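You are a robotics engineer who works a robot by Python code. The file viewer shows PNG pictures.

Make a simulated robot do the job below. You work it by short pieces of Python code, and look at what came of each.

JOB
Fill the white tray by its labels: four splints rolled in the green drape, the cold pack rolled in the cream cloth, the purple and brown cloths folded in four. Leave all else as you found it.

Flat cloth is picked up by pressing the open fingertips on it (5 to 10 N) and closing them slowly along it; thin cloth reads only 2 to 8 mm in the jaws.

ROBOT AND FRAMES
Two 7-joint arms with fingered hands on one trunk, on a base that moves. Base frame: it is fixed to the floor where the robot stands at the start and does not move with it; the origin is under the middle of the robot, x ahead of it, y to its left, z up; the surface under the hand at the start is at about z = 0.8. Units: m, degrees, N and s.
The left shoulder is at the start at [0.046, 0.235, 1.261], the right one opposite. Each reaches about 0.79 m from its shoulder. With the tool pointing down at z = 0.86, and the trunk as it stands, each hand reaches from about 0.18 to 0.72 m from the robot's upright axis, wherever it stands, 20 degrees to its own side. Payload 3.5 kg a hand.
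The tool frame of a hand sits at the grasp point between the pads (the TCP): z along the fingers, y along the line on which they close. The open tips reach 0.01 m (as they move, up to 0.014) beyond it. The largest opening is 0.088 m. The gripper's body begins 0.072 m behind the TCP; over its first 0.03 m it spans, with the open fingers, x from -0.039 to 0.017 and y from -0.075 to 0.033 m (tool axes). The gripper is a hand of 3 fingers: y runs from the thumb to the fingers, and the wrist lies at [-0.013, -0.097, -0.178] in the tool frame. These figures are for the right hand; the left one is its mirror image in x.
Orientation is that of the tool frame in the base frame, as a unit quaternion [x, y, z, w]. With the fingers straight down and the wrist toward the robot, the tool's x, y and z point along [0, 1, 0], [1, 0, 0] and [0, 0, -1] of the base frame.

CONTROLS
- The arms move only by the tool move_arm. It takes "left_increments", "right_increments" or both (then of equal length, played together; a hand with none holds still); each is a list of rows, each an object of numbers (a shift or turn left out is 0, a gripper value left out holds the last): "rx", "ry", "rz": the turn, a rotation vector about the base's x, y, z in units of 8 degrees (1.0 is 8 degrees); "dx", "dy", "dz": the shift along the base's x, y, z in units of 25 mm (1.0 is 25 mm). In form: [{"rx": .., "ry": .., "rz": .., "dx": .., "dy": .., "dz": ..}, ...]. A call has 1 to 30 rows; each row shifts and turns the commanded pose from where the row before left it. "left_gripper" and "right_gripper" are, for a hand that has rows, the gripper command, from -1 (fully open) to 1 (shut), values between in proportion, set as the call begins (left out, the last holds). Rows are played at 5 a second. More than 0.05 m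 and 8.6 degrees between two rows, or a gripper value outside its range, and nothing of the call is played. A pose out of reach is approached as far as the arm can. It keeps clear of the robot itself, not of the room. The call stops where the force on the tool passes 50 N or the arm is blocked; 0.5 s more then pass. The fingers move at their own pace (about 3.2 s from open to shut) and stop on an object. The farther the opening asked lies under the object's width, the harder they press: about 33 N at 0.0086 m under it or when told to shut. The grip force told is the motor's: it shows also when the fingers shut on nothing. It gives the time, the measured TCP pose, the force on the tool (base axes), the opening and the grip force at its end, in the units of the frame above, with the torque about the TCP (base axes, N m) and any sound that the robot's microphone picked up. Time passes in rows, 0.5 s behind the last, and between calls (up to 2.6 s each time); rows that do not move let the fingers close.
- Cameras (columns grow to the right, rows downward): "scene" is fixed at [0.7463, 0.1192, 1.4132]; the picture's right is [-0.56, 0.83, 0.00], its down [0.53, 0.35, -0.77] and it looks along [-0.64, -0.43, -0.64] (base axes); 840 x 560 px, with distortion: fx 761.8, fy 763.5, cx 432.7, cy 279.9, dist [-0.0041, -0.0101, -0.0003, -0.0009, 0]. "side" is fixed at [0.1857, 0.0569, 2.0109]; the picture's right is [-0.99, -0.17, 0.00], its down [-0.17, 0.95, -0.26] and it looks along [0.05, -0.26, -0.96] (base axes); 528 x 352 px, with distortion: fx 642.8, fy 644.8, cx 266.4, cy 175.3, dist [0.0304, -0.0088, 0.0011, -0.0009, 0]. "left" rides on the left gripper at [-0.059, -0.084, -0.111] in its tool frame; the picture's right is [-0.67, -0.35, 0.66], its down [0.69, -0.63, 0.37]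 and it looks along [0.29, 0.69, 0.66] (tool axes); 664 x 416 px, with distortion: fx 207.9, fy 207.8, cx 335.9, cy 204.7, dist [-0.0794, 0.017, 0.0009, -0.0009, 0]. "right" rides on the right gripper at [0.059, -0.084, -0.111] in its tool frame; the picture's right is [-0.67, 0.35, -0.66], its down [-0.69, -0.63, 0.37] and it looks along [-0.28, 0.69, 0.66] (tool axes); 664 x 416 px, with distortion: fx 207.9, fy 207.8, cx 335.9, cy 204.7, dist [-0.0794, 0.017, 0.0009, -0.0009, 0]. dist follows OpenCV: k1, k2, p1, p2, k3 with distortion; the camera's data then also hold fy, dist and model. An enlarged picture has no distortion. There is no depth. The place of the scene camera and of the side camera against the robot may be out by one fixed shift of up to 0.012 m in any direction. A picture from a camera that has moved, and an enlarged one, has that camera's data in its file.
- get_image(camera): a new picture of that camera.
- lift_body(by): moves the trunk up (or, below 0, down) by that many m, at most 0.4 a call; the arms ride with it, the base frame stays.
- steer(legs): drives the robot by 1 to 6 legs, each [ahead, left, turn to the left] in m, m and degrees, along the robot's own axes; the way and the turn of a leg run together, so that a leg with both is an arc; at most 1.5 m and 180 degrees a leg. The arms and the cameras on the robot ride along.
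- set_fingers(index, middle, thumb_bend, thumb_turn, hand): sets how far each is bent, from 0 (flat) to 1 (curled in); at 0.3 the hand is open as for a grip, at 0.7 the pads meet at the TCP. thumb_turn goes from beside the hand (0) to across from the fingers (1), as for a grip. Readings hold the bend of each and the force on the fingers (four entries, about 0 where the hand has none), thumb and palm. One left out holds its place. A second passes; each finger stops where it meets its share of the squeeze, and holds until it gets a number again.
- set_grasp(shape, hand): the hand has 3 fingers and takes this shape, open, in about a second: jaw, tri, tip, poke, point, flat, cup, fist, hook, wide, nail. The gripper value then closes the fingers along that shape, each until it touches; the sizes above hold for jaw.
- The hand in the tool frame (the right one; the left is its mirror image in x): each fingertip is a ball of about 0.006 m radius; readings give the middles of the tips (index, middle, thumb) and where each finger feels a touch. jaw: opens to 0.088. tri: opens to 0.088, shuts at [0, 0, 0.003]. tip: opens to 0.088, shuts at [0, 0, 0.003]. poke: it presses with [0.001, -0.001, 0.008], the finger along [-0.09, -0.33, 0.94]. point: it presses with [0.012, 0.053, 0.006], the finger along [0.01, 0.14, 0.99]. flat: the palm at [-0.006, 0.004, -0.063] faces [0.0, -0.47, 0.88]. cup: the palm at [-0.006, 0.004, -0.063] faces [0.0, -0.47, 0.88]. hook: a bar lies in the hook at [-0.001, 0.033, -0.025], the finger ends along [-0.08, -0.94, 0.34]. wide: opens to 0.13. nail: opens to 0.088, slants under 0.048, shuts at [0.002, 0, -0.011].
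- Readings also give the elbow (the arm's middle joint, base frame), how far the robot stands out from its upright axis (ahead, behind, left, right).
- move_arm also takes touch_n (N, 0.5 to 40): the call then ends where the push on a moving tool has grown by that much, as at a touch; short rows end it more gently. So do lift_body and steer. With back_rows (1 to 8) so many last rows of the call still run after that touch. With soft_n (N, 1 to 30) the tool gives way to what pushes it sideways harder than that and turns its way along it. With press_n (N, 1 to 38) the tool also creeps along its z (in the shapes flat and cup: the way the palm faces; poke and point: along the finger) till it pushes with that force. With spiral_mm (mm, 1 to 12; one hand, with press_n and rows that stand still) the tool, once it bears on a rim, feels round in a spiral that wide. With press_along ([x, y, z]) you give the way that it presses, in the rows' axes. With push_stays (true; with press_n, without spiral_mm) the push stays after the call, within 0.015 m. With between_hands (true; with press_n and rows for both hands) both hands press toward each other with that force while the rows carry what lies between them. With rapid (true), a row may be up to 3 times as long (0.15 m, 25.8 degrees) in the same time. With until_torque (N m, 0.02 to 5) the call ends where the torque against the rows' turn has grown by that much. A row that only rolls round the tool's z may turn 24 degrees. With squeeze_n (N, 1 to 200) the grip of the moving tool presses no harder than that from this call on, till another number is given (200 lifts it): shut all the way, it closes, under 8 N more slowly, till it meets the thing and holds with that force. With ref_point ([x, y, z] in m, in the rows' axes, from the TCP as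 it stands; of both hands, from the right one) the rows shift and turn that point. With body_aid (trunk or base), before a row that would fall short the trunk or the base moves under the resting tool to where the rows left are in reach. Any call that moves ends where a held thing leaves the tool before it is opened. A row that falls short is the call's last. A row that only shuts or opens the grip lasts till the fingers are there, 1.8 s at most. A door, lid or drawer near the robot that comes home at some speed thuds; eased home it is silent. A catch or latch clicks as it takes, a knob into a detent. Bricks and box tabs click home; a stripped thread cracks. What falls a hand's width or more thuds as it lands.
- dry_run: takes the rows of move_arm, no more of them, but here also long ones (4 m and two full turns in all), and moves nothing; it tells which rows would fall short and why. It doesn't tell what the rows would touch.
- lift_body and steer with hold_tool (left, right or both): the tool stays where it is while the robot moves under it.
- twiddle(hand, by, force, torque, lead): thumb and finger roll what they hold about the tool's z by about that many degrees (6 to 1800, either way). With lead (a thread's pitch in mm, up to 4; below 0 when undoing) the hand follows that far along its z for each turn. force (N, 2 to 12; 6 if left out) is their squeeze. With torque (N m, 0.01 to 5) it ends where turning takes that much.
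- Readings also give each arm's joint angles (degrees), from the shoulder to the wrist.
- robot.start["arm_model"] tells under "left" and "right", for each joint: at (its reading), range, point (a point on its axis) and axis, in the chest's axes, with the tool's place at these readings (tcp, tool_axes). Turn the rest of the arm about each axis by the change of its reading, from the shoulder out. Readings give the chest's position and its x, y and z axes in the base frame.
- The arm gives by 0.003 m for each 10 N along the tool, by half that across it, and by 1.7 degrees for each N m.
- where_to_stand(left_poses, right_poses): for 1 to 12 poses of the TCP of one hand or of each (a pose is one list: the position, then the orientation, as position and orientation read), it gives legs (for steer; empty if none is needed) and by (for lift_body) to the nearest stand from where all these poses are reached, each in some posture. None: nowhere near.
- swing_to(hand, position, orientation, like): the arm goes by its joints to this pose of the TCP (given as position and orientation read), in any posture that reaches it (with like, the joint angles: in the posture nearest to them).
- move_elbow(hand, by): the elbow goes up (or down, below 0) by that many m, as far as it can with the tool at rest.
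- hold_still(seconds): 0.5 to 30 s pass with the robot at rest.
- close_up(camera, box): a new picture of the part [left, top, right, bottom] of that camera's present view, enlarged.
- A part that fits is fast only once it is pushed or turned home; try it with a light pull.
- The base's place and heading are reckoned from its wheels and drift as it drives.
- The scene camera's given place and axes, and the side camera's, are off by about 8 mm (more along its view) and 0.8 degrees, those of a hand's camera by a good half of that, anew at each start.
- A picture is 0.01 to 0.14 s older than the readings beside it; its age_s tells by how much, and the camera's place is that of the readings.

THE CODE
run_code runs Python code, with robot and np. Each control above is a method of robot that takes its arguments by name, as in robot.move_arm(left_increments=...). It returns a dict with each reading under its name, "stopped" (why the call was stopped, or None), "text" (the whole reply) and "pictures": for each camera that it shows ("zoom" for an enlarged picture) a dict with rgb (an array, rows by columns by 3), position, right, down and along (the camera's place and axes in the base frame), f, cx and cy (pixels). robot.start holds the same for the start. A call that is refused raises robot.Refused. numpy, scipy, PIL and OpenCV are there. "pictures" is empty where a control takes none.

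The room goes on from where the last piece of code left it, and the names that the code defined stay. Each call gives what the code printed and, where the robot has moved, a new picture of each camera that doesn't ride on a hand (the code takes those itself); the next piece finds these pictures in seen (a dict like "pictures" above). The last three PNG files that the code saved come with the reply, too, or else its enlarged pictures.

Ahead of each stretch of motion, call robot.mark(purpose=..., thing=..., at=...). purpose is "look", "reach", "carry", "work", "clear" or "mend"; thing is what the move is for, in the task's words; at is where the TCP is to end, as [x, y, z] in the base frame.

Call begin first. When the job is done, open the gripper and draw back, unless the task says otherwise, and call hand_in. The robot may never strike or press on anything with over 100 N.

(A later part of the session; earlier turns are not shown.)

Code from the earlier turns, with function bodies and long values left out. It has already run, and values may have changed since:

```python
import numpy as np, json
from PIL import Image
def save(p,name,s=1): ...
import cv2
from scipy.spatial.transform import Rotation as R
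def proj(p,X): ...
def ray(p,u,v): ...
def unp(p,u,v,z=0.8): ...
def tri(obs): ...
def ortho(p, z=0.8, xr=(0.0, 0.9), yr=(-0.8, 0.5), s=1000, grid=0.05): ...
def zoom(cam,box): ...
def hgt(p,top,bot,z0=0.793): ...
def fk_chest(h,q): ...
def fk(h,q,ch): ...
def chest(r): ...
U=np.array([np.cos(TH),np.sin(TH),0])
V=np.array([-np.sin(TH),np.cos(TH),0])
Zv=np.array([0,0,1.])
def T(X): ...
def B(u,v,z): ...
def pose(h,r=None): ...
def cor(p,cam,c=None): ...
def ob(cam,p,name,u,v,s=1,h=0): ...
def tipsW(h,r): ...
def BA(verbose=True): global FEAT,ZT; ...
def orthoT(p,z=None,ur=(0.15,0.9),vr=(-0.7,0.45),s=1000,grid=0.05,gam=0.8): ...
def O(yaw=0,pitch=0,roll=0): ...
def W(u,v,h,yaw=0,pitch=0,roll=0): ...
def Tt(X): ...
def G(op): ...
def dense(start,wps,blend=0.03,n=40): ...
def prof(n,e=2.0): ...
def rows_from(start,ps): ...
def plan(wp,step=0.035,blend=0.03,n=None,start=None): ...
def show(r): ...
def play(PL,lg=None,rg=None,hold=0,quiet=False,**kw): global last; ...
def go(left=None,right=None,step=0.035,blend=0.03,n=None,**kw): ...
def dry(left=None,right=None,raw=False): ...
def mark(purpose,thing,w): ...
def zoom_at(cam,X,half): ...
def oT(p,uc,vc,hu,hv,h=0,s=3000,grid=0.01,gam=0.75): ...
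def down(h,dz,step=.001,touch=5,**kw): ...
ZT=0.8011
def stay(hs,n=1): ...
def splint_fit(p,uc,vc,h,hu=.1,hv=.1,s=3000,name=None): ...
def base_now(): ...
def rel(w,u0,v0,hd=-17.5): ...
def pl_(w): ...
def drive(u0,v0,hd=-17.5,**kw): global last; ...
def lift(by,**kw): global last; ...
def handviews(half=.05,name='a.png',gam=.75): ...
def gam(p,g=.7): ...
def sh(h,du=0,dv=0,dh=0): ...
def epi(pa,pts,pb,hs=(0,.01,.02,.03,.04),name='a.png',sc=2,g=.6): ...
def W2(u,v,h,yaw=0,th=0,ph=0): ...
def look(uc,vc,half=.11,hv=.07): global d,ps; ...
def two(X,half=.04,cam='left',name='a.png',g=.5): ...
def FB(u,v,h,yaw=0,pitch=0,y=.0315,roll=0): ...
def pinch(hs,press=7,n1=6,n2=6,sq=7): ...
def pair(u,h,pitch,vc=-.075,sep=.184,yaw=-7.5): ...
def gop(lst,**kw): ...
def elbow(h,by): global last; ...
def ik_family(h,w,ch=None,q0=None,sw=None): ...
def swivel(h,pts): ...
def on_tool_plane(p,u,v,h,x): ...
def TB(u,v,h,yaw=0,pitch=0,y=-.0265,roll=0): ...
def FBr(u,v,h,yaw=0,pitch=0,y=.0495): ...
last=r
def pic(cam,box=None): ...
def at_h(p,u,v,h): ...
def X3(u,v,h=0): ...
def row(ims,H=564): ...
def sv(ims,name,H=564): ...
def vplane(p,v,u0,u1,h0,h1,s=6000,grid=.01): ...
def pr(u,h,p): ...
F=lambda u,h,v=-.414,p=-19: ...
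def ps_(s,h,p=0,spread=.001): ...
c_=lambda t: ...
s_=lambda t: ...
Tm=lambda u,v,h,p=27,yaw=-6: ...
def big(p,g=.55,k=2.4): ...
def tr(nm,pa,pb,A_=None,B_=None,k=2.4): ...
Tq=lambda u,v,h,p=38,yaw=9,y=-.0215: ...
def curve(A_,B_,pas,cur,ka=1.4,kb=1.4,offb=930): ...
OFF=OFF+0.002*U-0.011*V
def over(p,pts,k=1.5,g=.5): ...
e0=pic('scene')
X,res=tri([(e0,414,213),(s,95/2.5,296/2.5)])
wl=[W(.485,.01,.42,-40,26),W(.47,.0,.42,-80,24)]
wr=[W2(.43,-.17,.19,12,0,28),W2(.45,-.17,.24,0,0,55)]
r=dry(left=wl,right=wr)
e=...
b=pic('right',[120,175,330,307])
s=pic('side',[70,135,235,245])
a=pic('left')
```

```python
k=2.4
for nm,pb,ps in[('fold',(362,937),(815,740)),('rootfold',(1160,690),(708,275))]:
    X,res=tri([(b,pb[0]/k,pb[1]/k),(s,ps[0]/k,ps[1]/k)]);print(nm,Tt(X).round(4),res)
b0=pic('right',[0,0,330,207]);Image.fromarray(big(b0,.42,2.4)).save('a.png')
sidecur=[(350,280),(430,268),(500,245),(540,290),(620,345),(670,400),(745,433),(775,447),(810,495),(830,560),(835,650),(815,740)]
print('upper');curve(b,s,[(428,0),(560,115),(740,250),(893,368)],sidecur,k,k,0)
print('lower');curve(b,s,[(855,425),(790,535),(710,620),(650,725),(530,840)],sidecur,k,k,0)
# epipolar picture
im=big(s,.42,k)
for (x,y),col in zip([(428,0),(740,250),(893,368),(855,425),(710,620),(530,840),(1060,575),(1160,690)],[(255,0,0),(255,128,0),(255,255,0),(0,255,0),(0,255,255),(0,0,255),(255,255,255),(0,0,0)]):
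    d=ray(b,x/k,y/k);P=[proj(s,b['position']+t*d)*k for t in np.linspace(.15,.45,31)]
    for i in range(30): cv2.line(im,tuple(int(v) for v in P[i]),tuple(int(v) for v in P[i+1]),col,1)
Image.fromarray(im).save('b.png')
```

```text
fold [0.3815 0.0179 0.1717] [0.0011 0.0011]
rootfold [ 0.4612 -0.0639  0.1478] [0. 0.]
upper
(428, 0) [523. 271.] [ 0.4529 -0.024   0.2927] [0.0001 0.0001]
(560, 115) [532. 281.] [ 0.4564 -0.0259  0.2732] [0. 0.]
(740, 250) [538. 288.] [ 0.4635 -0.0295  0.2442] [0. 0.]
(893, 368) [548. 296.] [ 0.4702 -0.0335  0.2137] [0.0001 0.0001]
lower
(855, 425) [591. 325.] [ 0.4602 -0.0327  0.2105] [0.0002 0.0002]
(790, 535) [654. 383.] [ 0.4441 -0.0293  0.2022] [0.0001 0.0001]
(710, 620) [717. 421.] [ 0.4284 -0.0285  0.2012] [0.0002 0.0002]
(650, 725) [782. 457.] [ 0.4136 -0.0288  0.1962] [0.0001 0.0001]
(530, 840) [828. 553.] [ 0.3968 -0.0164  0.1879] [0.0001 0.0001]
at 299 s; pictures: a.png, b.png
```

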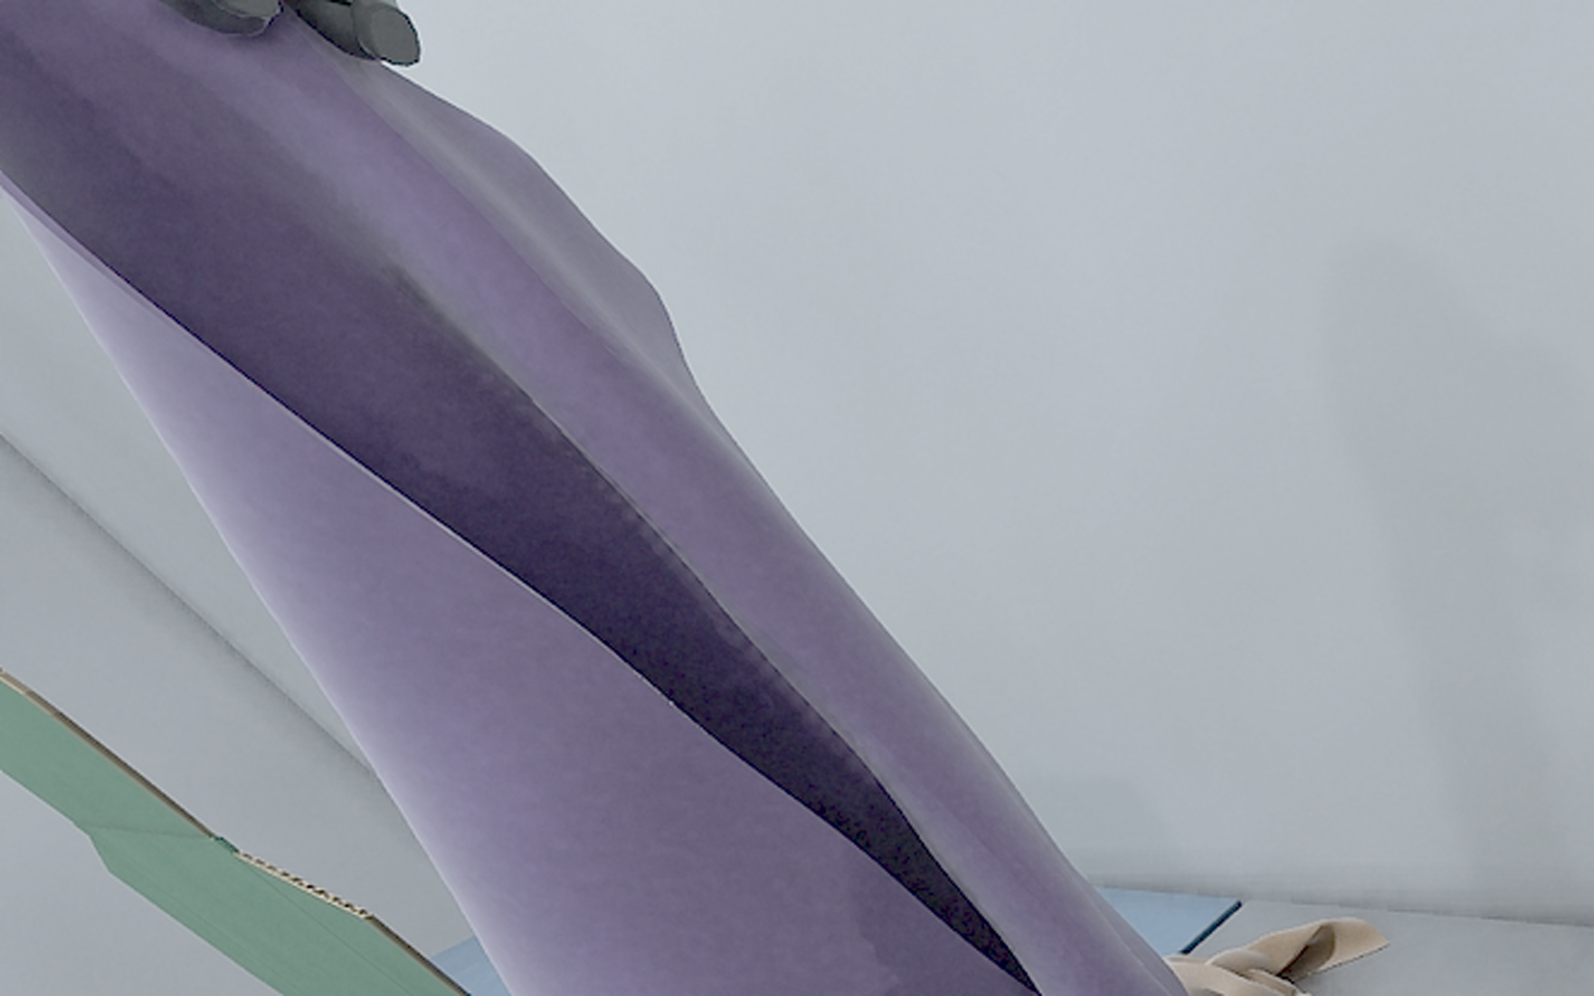

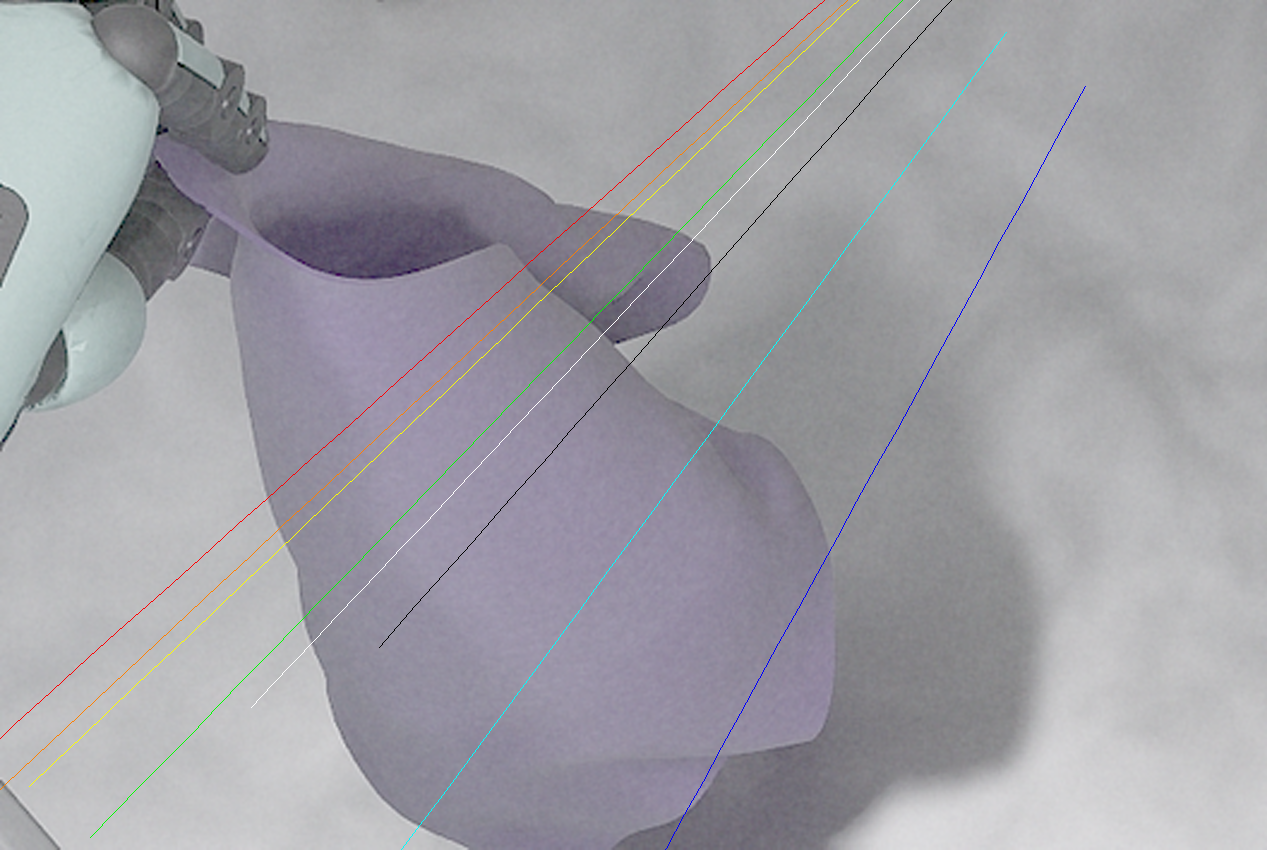

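```python
def OR(az,el,roll=0):
    z=np.cos(np.radians(el))*(np.cos(np.radians(az))*U+np.sin(np.radians(az))*V)-np.sin(np.radians(el))*Zv
    y=np.cos(np.radians(az-90))*U+np.sin(np.radians(az-90))*V
    return R.from_matrix(np.stack([np.cross(y,z),y,z],1))*R.from_rotvec([0,0,np.radians(roll)])
def PB(u,v,h,r,y=0,x=0): return (B(u,v,ZT+h)+OFF-r.apply([x,y,.003 if y else 0]),r)
r1=OR(100,20)
wr=[PB(.468,-.11,.29,OR(96,26),.0265),PB(.464,-.062,.305,r1,.0265)]
r=dry(right=wr+[PB(.46,-.015,.305,r1,.0265),PB(.44,-.015,.23,r1,.0265)])
if 'every row' in r['text']:
    mark('reach','purple cloth',PB(.44,-.02,.228,r1))
    go(right=wr,n=8,blend=.02,rg=G(.04))
    def v3(X,half=.06,g=.42,cams=('right','side','left')):
        global pv
        pv={c:zoom_at(c,X,half) for c in cams}
        for c,n in zip(cams,'abc'):
            im=gam(pv[c],g);kk=1300/im.shape[1];pv[c]['k']=kk
            Image.fromarray(cv2.resize(im,None,fx=kk,fy=kk,interpolation=cv2.INTER_CUBIC)).save(n+'.png')
    v3(X3(.46,-.03,.27),.085)
```

```text
every row is in reach
right fingertips at the last pose, as now bent (base frame): [[0.407, -0.142, 1.036], [0.407, -0.147, 1.023], [0.364, -0.139, 1.031]]
t=300.9 stopped=None
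 l uvh=[0.4702 0.0009 0.42  ] ypr=[-79.8  24.1   0. ] F=[-1.4 -3.2  0.5] op=0.0000 gf=6.8 ff=[0.0, 0.1, 0.1, 0.0, 0.1, 0.0] q=[  57   24    7   94  127 -126   16]
 r uvh=[ 0.4388 -0.0691  0.3061] ypr=[ 9.9 -0.1 70.3] F=[-1.4 -2.6 -2.3] op=0.0392 gf=0.1 ff=[0.0, 0.0, 0.0, 0.1, 0.0, 0.0] q=[ 34  20 -25 110  71 -61  80]
at 301 s; pictures: scene, side, a.png, b.png, c.png
```

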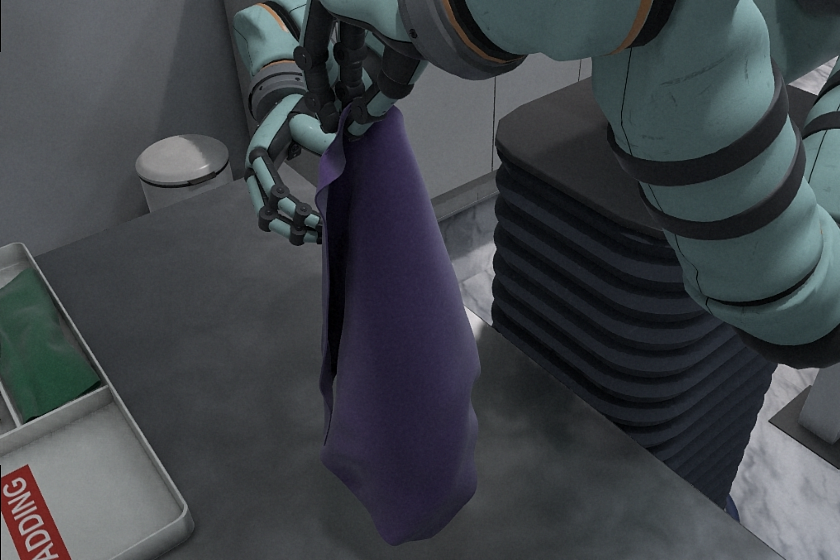

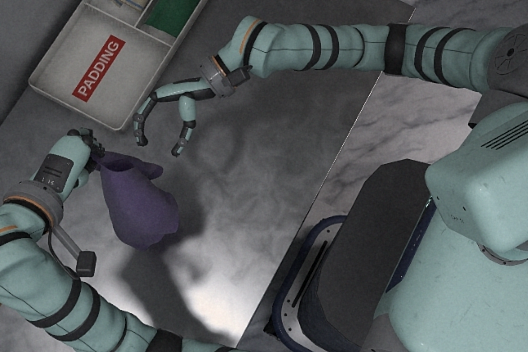

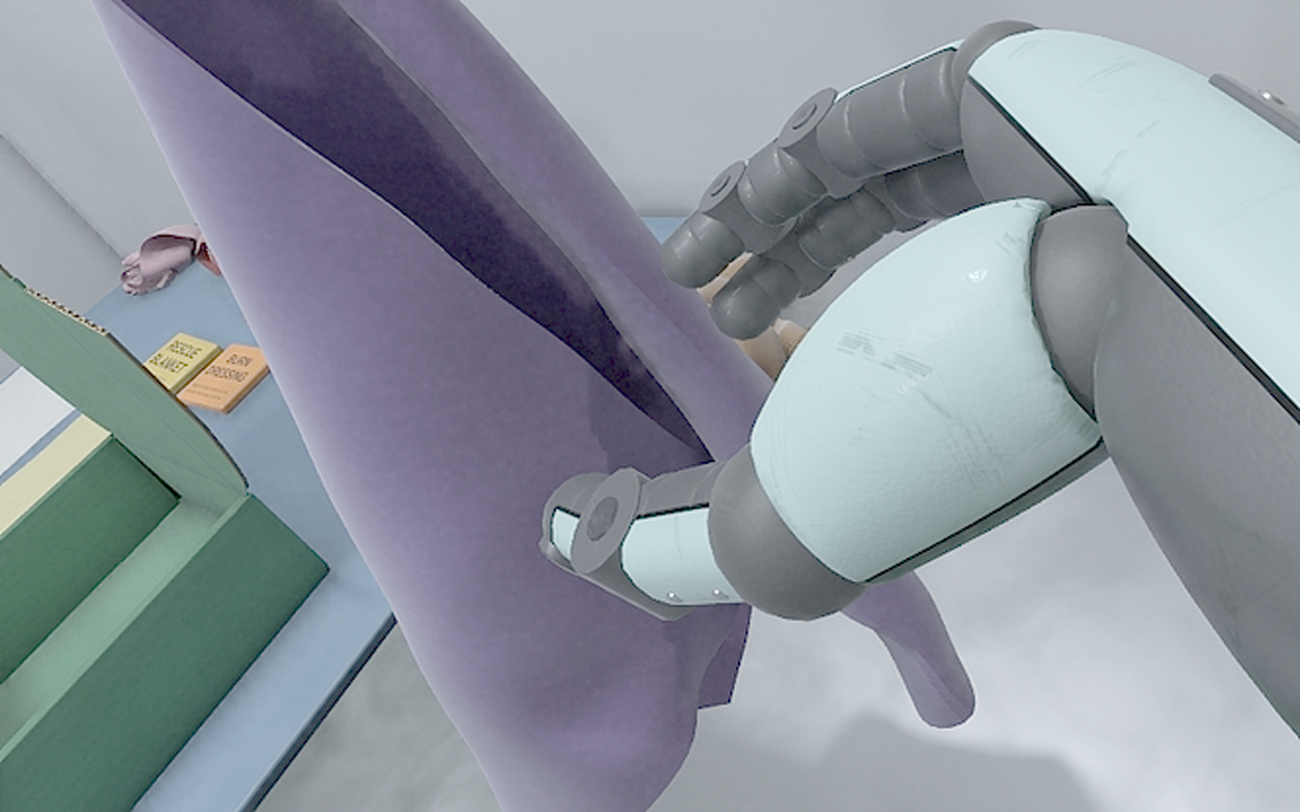

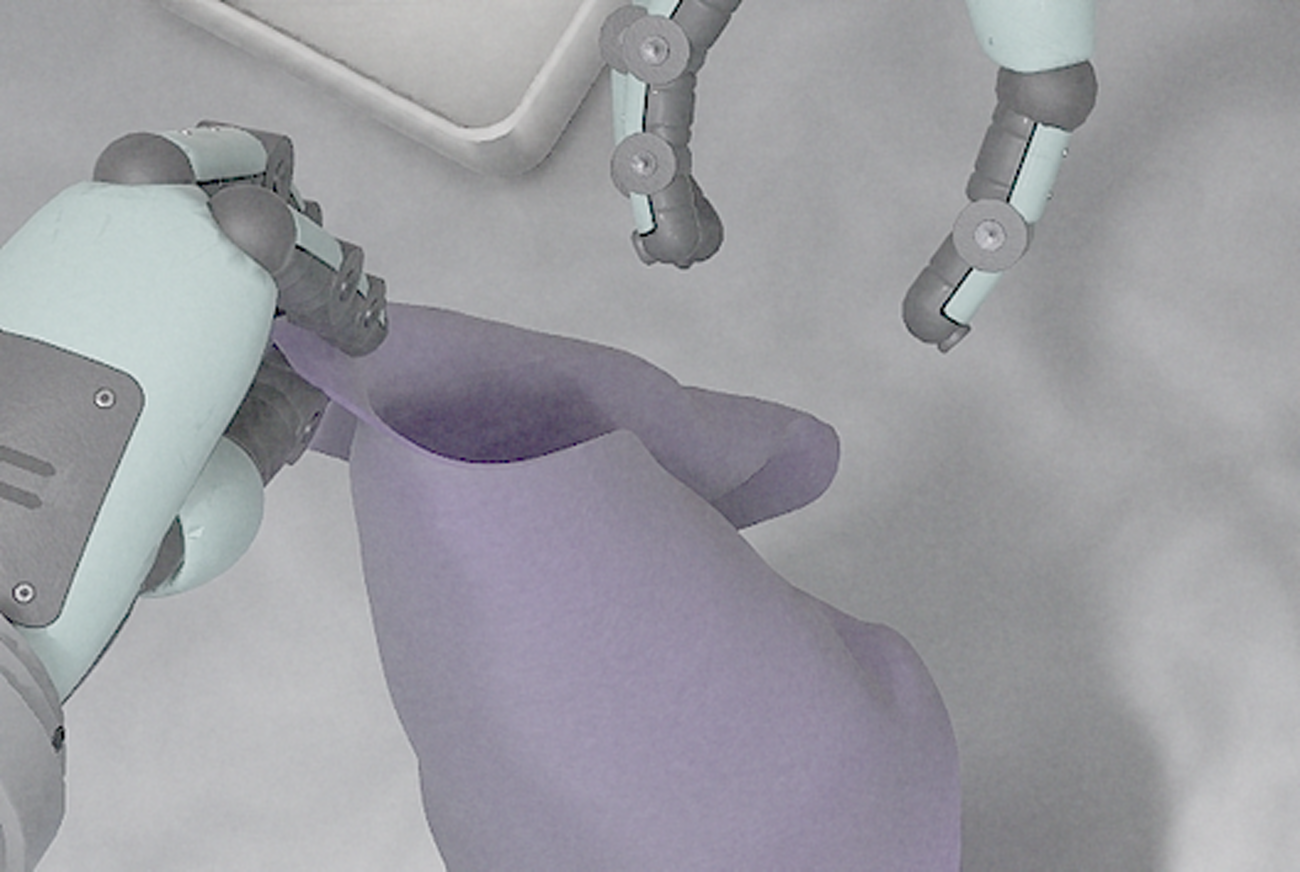

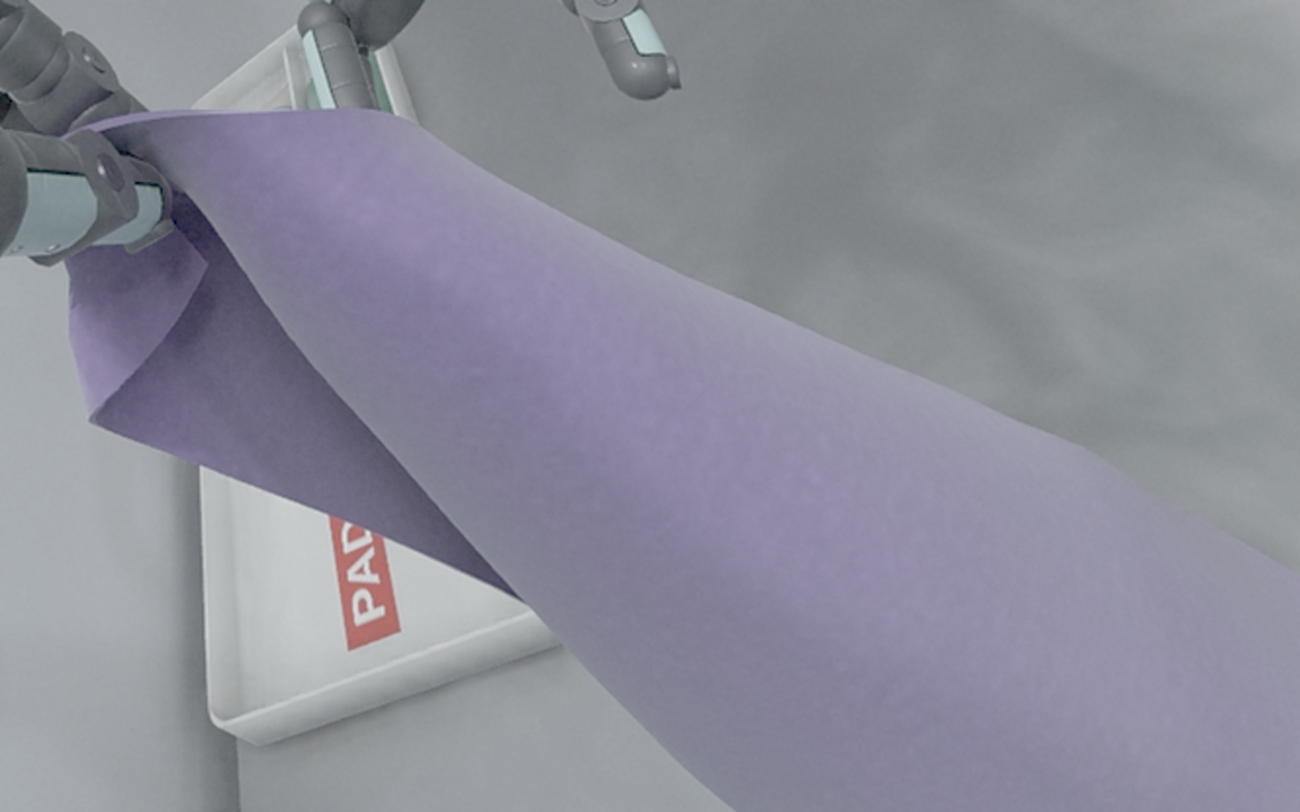

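```python
p=pv['right']
curve(p,b0,[(125,0),(230,95),(330,162),(430,238),(490,295),(570,350),(640,410),(712,460)],[(0,172),(140,290),(330,435),(480,550),(590,630),(680,710),(850,840),(1030,990),(1100,1045)],p['k'],2.4,0)
print('root');curve(p,b0,[(400,65),(490,175),(600,300),(690,425)],[(390,265),(500,375),(620,490),(740,635),(860,755),(930,850),(1040,990)],p['k'],2.4,0)
print([Tt(x).round(4) for x in tipsW('right',last)])
```

```text
(125, 0) [125. 278.] [0.4398 0.0116 0.3891] [0. 0.]
(230, 95) [656. 689.] [0.7289 0.715  0.2338] [0. 0.]
(330, 162) [647. 681.] [0.4955 0.11   0.3135] [0. 0.]
(430, 238) [743. 758.] [0.4762 0.0462 0.3   ] [0. 0.]
(490, 295) [964. 935.] [0.6109 0.3022 0.1261] [0. 0.]
(570, 350) [964. 935.] [0.4996 0.0611 0.2292] [0. 0.]
(640, 410) [1089. 1036.] [0.5373 0.1085 0.1449] [0. 0.]
(712, 460) [1089. 1036.] [ 0.4804 -0.0035  0.2138] [0. 0.]
root
(400, 65) [607. 478.] [ 0.4642 -0.0118  0.3566] [0. 0.]
(490, 175) [740. 635.] [ 0.4627 -0.019   0.3306] [0. 0.]
(600, 300) [901. 810.] [ 0.4652 -0.0238  0.2937] [0.0001 0.0001]
(690, 425) [1023.  968.] [ 0.465  -0.0269  0.2528] [0. 0.]
[array([ 0.4634, -0.0599,  0.3097]), array([ 0.4641, -0.0648,  0.2964]), array([ 0.4131, -0.0716,  0.3055])]
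at 301 s; pictures: none, as the robot has not moved
```

```python
wr=[PB(.461,-.045,.308,r1,.0265),PB(.460,-.03,.31,r1,.0265),PB(.459,-.018,.31,r1,.0265),PB(.455,-.008,.308,r1,.0265),PB(.447,-.005,.30,r1,.0265),PB(.44,-.007,.288,r1,.0265)]
play({'right':wr})
v3(X3(.445,-.02,.26),.075)
```

```text
t=302.5 stopped=None
 l uvh=[0.4699 0.0009 0.4201] ypr=[-79.8  24.1   0. ] F=[-1.7 -3.5 -0.1] op=0.0000 gf=6.8 ff=[0.1, 0.0, 0.0, 0.0, 0.0, 0.0] q=[  57   24    7   94  127 -126   16]
 r uvh=[ 0.4139 -0.0139  0.2886] ypr=[ 9.8  0.3 70. ] F=[-0.5 -0.3  0.8] op=0.0392 gf=0.0 ff=[0.0, 0.1, 0.0, 0.0, 0.0, 0.0] q=[ 33  13 -32 110  59 -59  85]
at 303 s; pictures: scene, side, a.png, b.png, c.png
```

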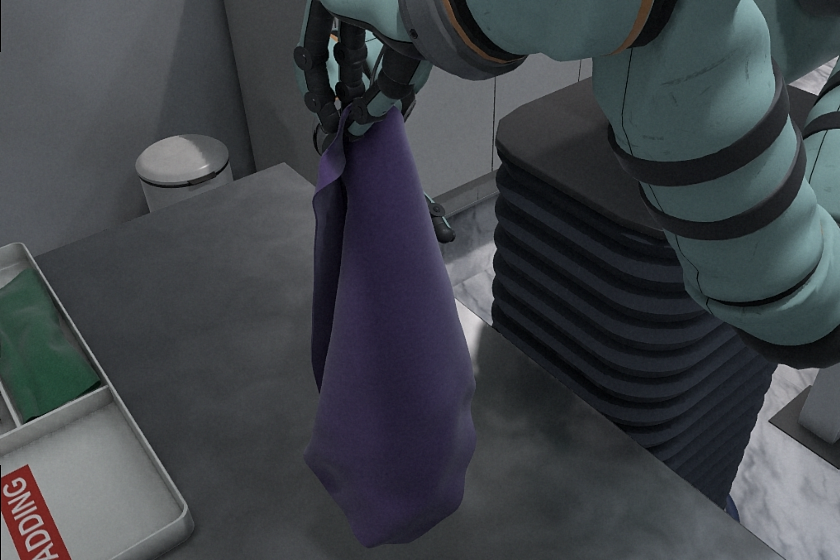

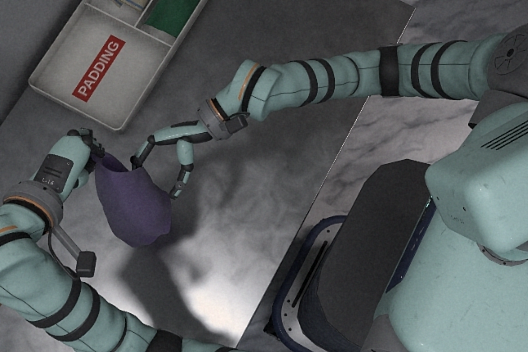

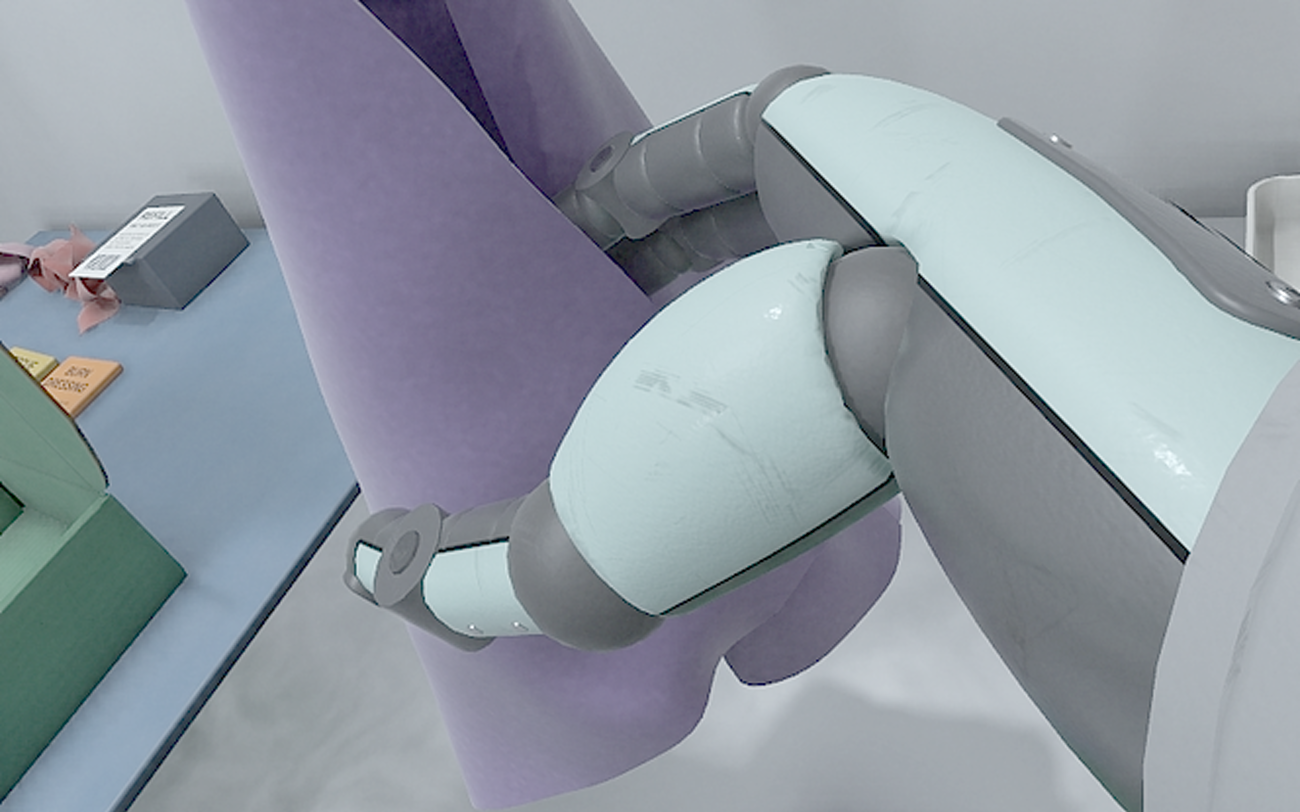

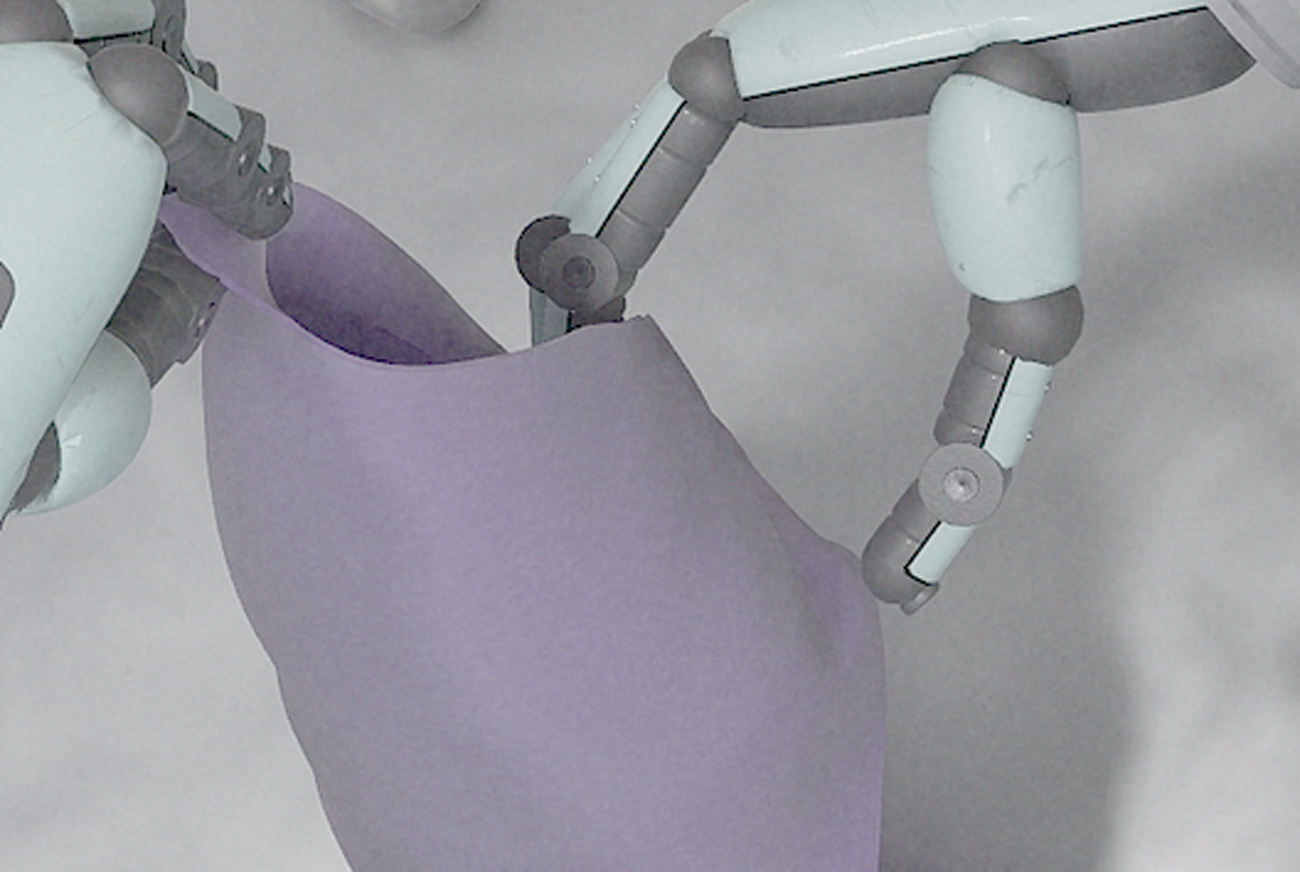

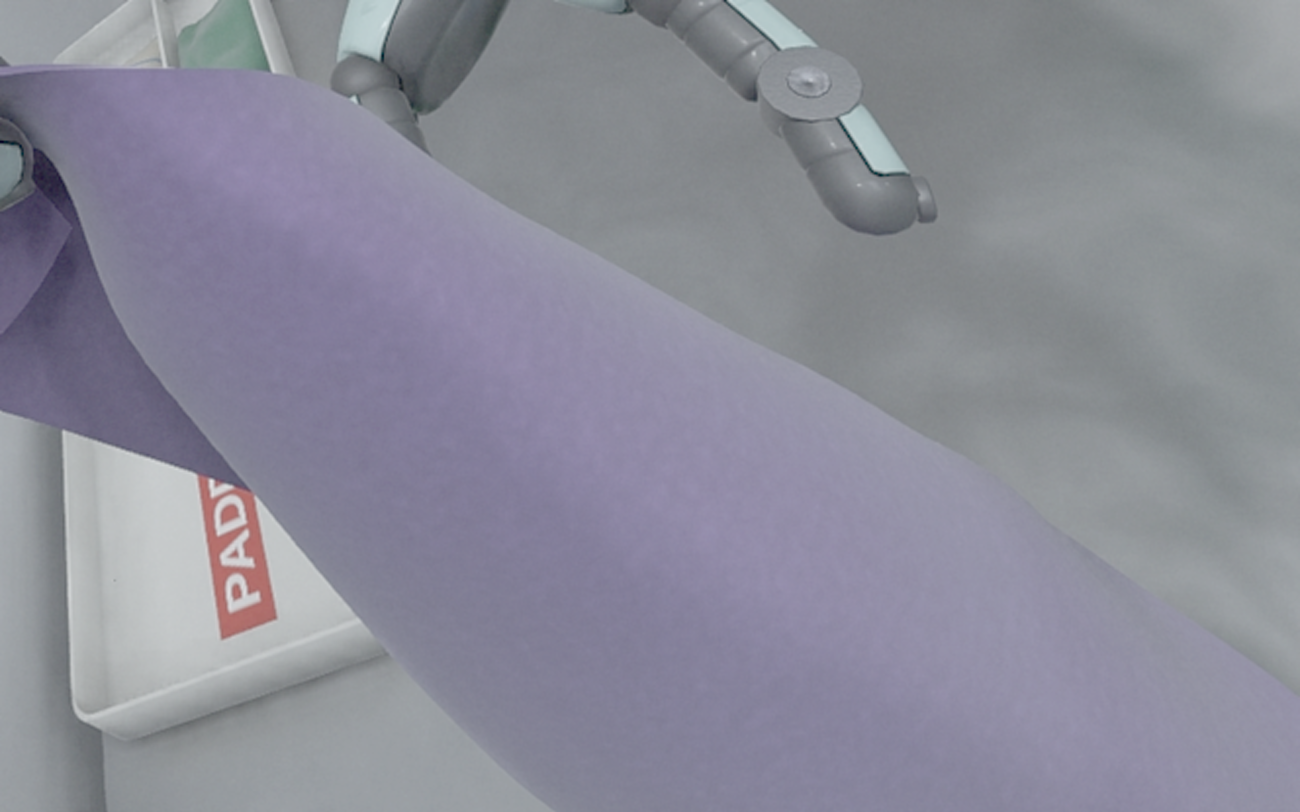

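```python
wr=[PB(.44,-.008-.001*i,h,r1,y) for i,(h,y) in enumerate([(.278,.0245),(.267,.022),(.256,.020),(.246,.019),(.238,.019)])]
play({'right':wr},rg=G(.025))
print([Tt(x).round(4) for x in tipsW('right',last)])
v3(X3(.44,-.02,.225),.06)
```

```text
t=306.6 stopped=None
 l uvh=[0.4702 0.0011 0.42  ] ypr=[-79.8  24.1   0. ] F=[-1.7 -3.4  0. ] op=0.0000 gf=6.9 ff=[0.1, 0.0, 0.1, 0.0, 0.1, 0.1] q=[  57   24    7   94  127 -126   16]
 r uvh=[ 0.4218 -0.0178  0.2386] ypr=[ 9.9  0.1 70. ] F=[-1.5 -0.7  1.5] op=0.0251 gf=0.1 ff=[0.0, 0.0, 0.0, 0.0, 0.0, 0.0] q=[ 30  14 -34 104  60 -50  74]
[array([ 0.4386, -0.0104,  0.2432]), array([ 0.4395, -0.0147,  0.2285]), array([ 0.404 , -0.0191,  0.2381])]
at 307 s; pictures: scene, side, a.png, b.png, c.png
```

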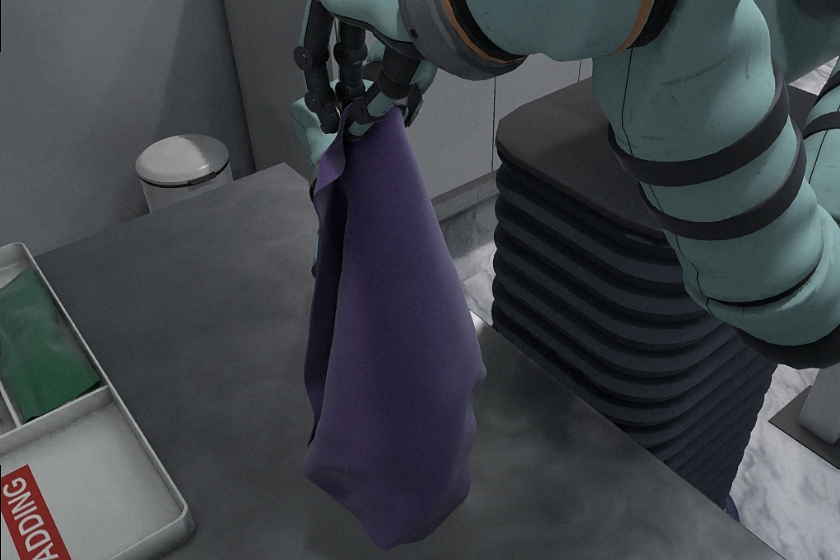

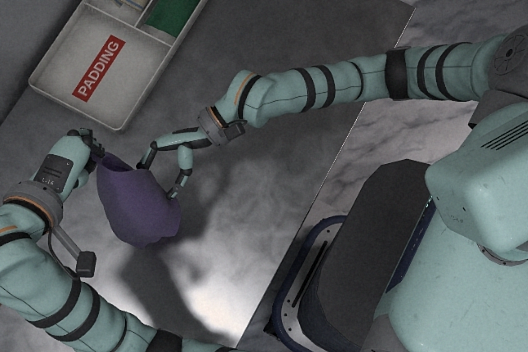

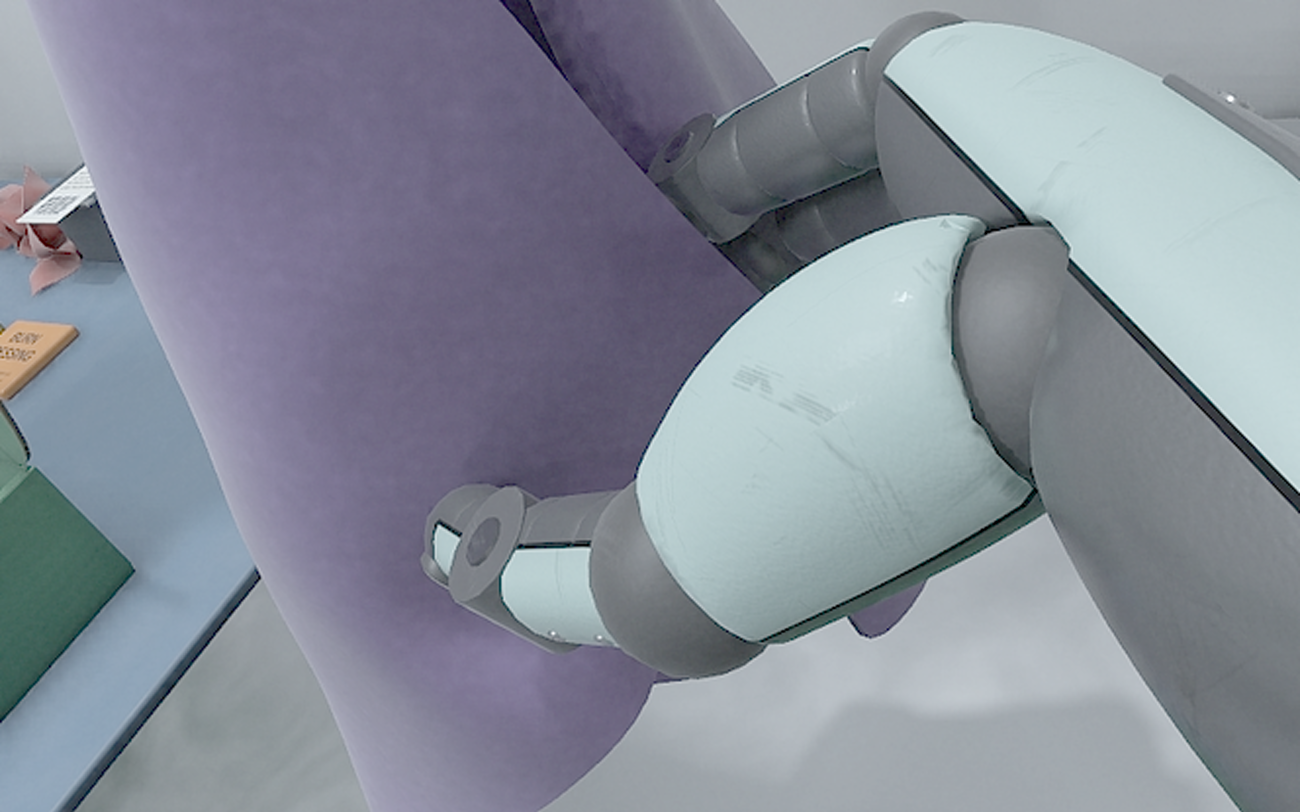

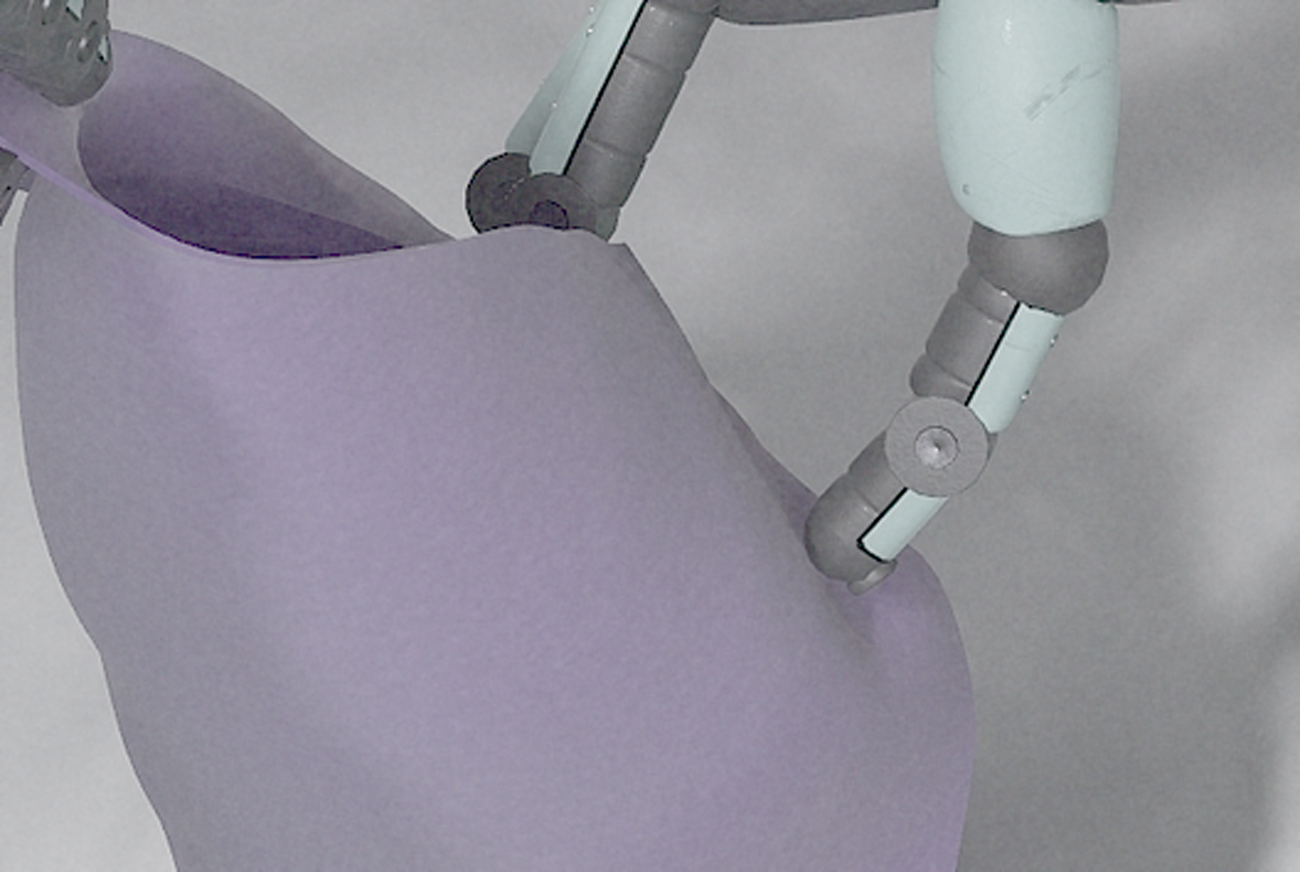

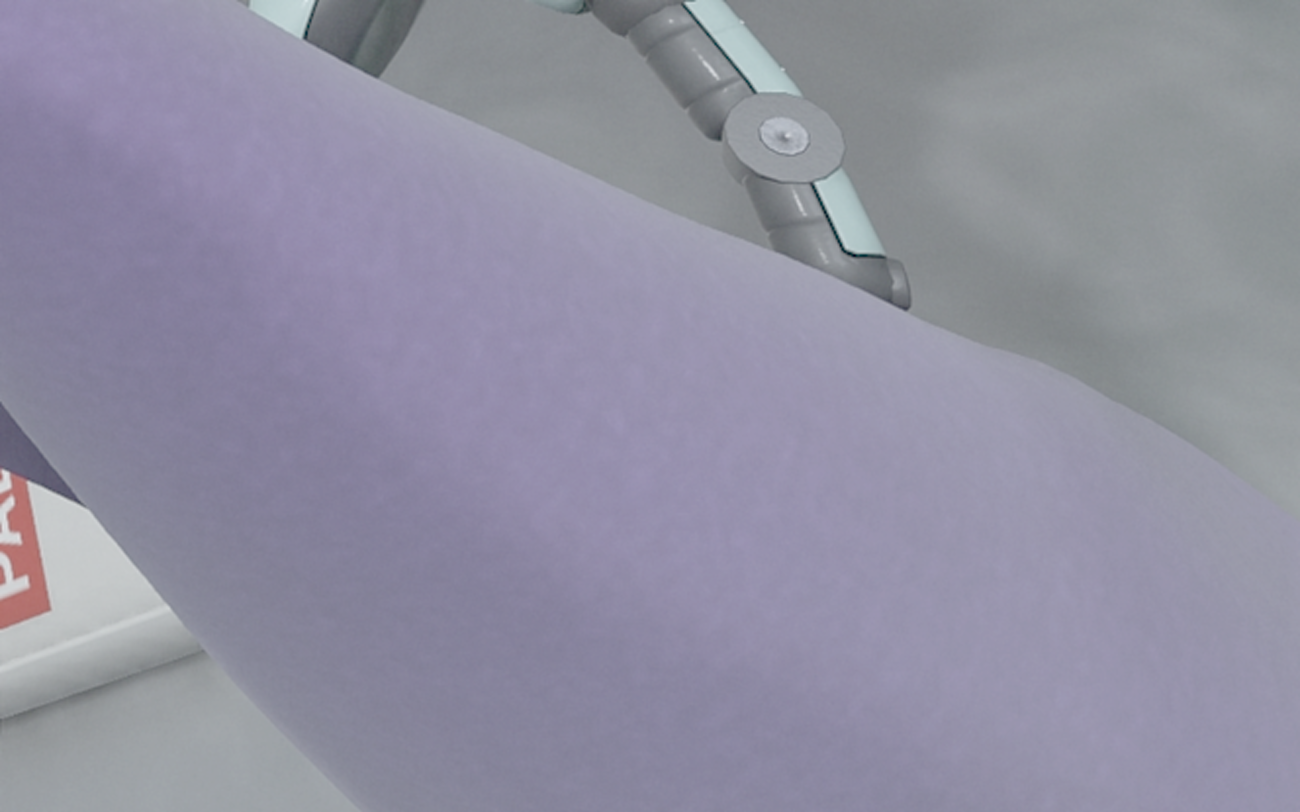

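```python
w=PB(.427,-.024,.229,r1)
mark('reach','purple cloth',w)
play({'right':[PB(.423,-.0195,.234,r1),PB(.425,-.0215,.230,r1),PB(.426,-.023,.229,r1),w,w,w,w]},rg=1,squeeze_n=7)
print(last['right_fingertips'])
v3(X3(.435,-.025,.225),.06)
```

```text
t=308.7 stopped=None
 l uvh=[0.4702 0.0011 0.42  ] ypr=[-79.8  24.1   0. ] F=[-1.6 -3.3  0.1] op=0.0000 gf=7.0 ff=[0.0, 0.0, 0.0, 0.0, 0.1, 0.0] q=[  57   24    7   94  127 -126   16]
 r uvh=[ 0.4273 -0.0239  0.2301] ypr=[10.2 -0.2 69.8] F=[-2.   0.5 -0.2] op=0.0000 gf=7.0 ff=[0.0, 0.0, 0.0, 0.0, 0.0, 0.0] q=[ 30  15 -34 102  62 -48  72]
[[0.0052, 0.002, 0.0034], [-0.0102, 0.0005, 0.0047], [0.0, -0.0083, 0.0035]]
at 309 s; pictures: scene, side, a.png, b.png, c.png
```

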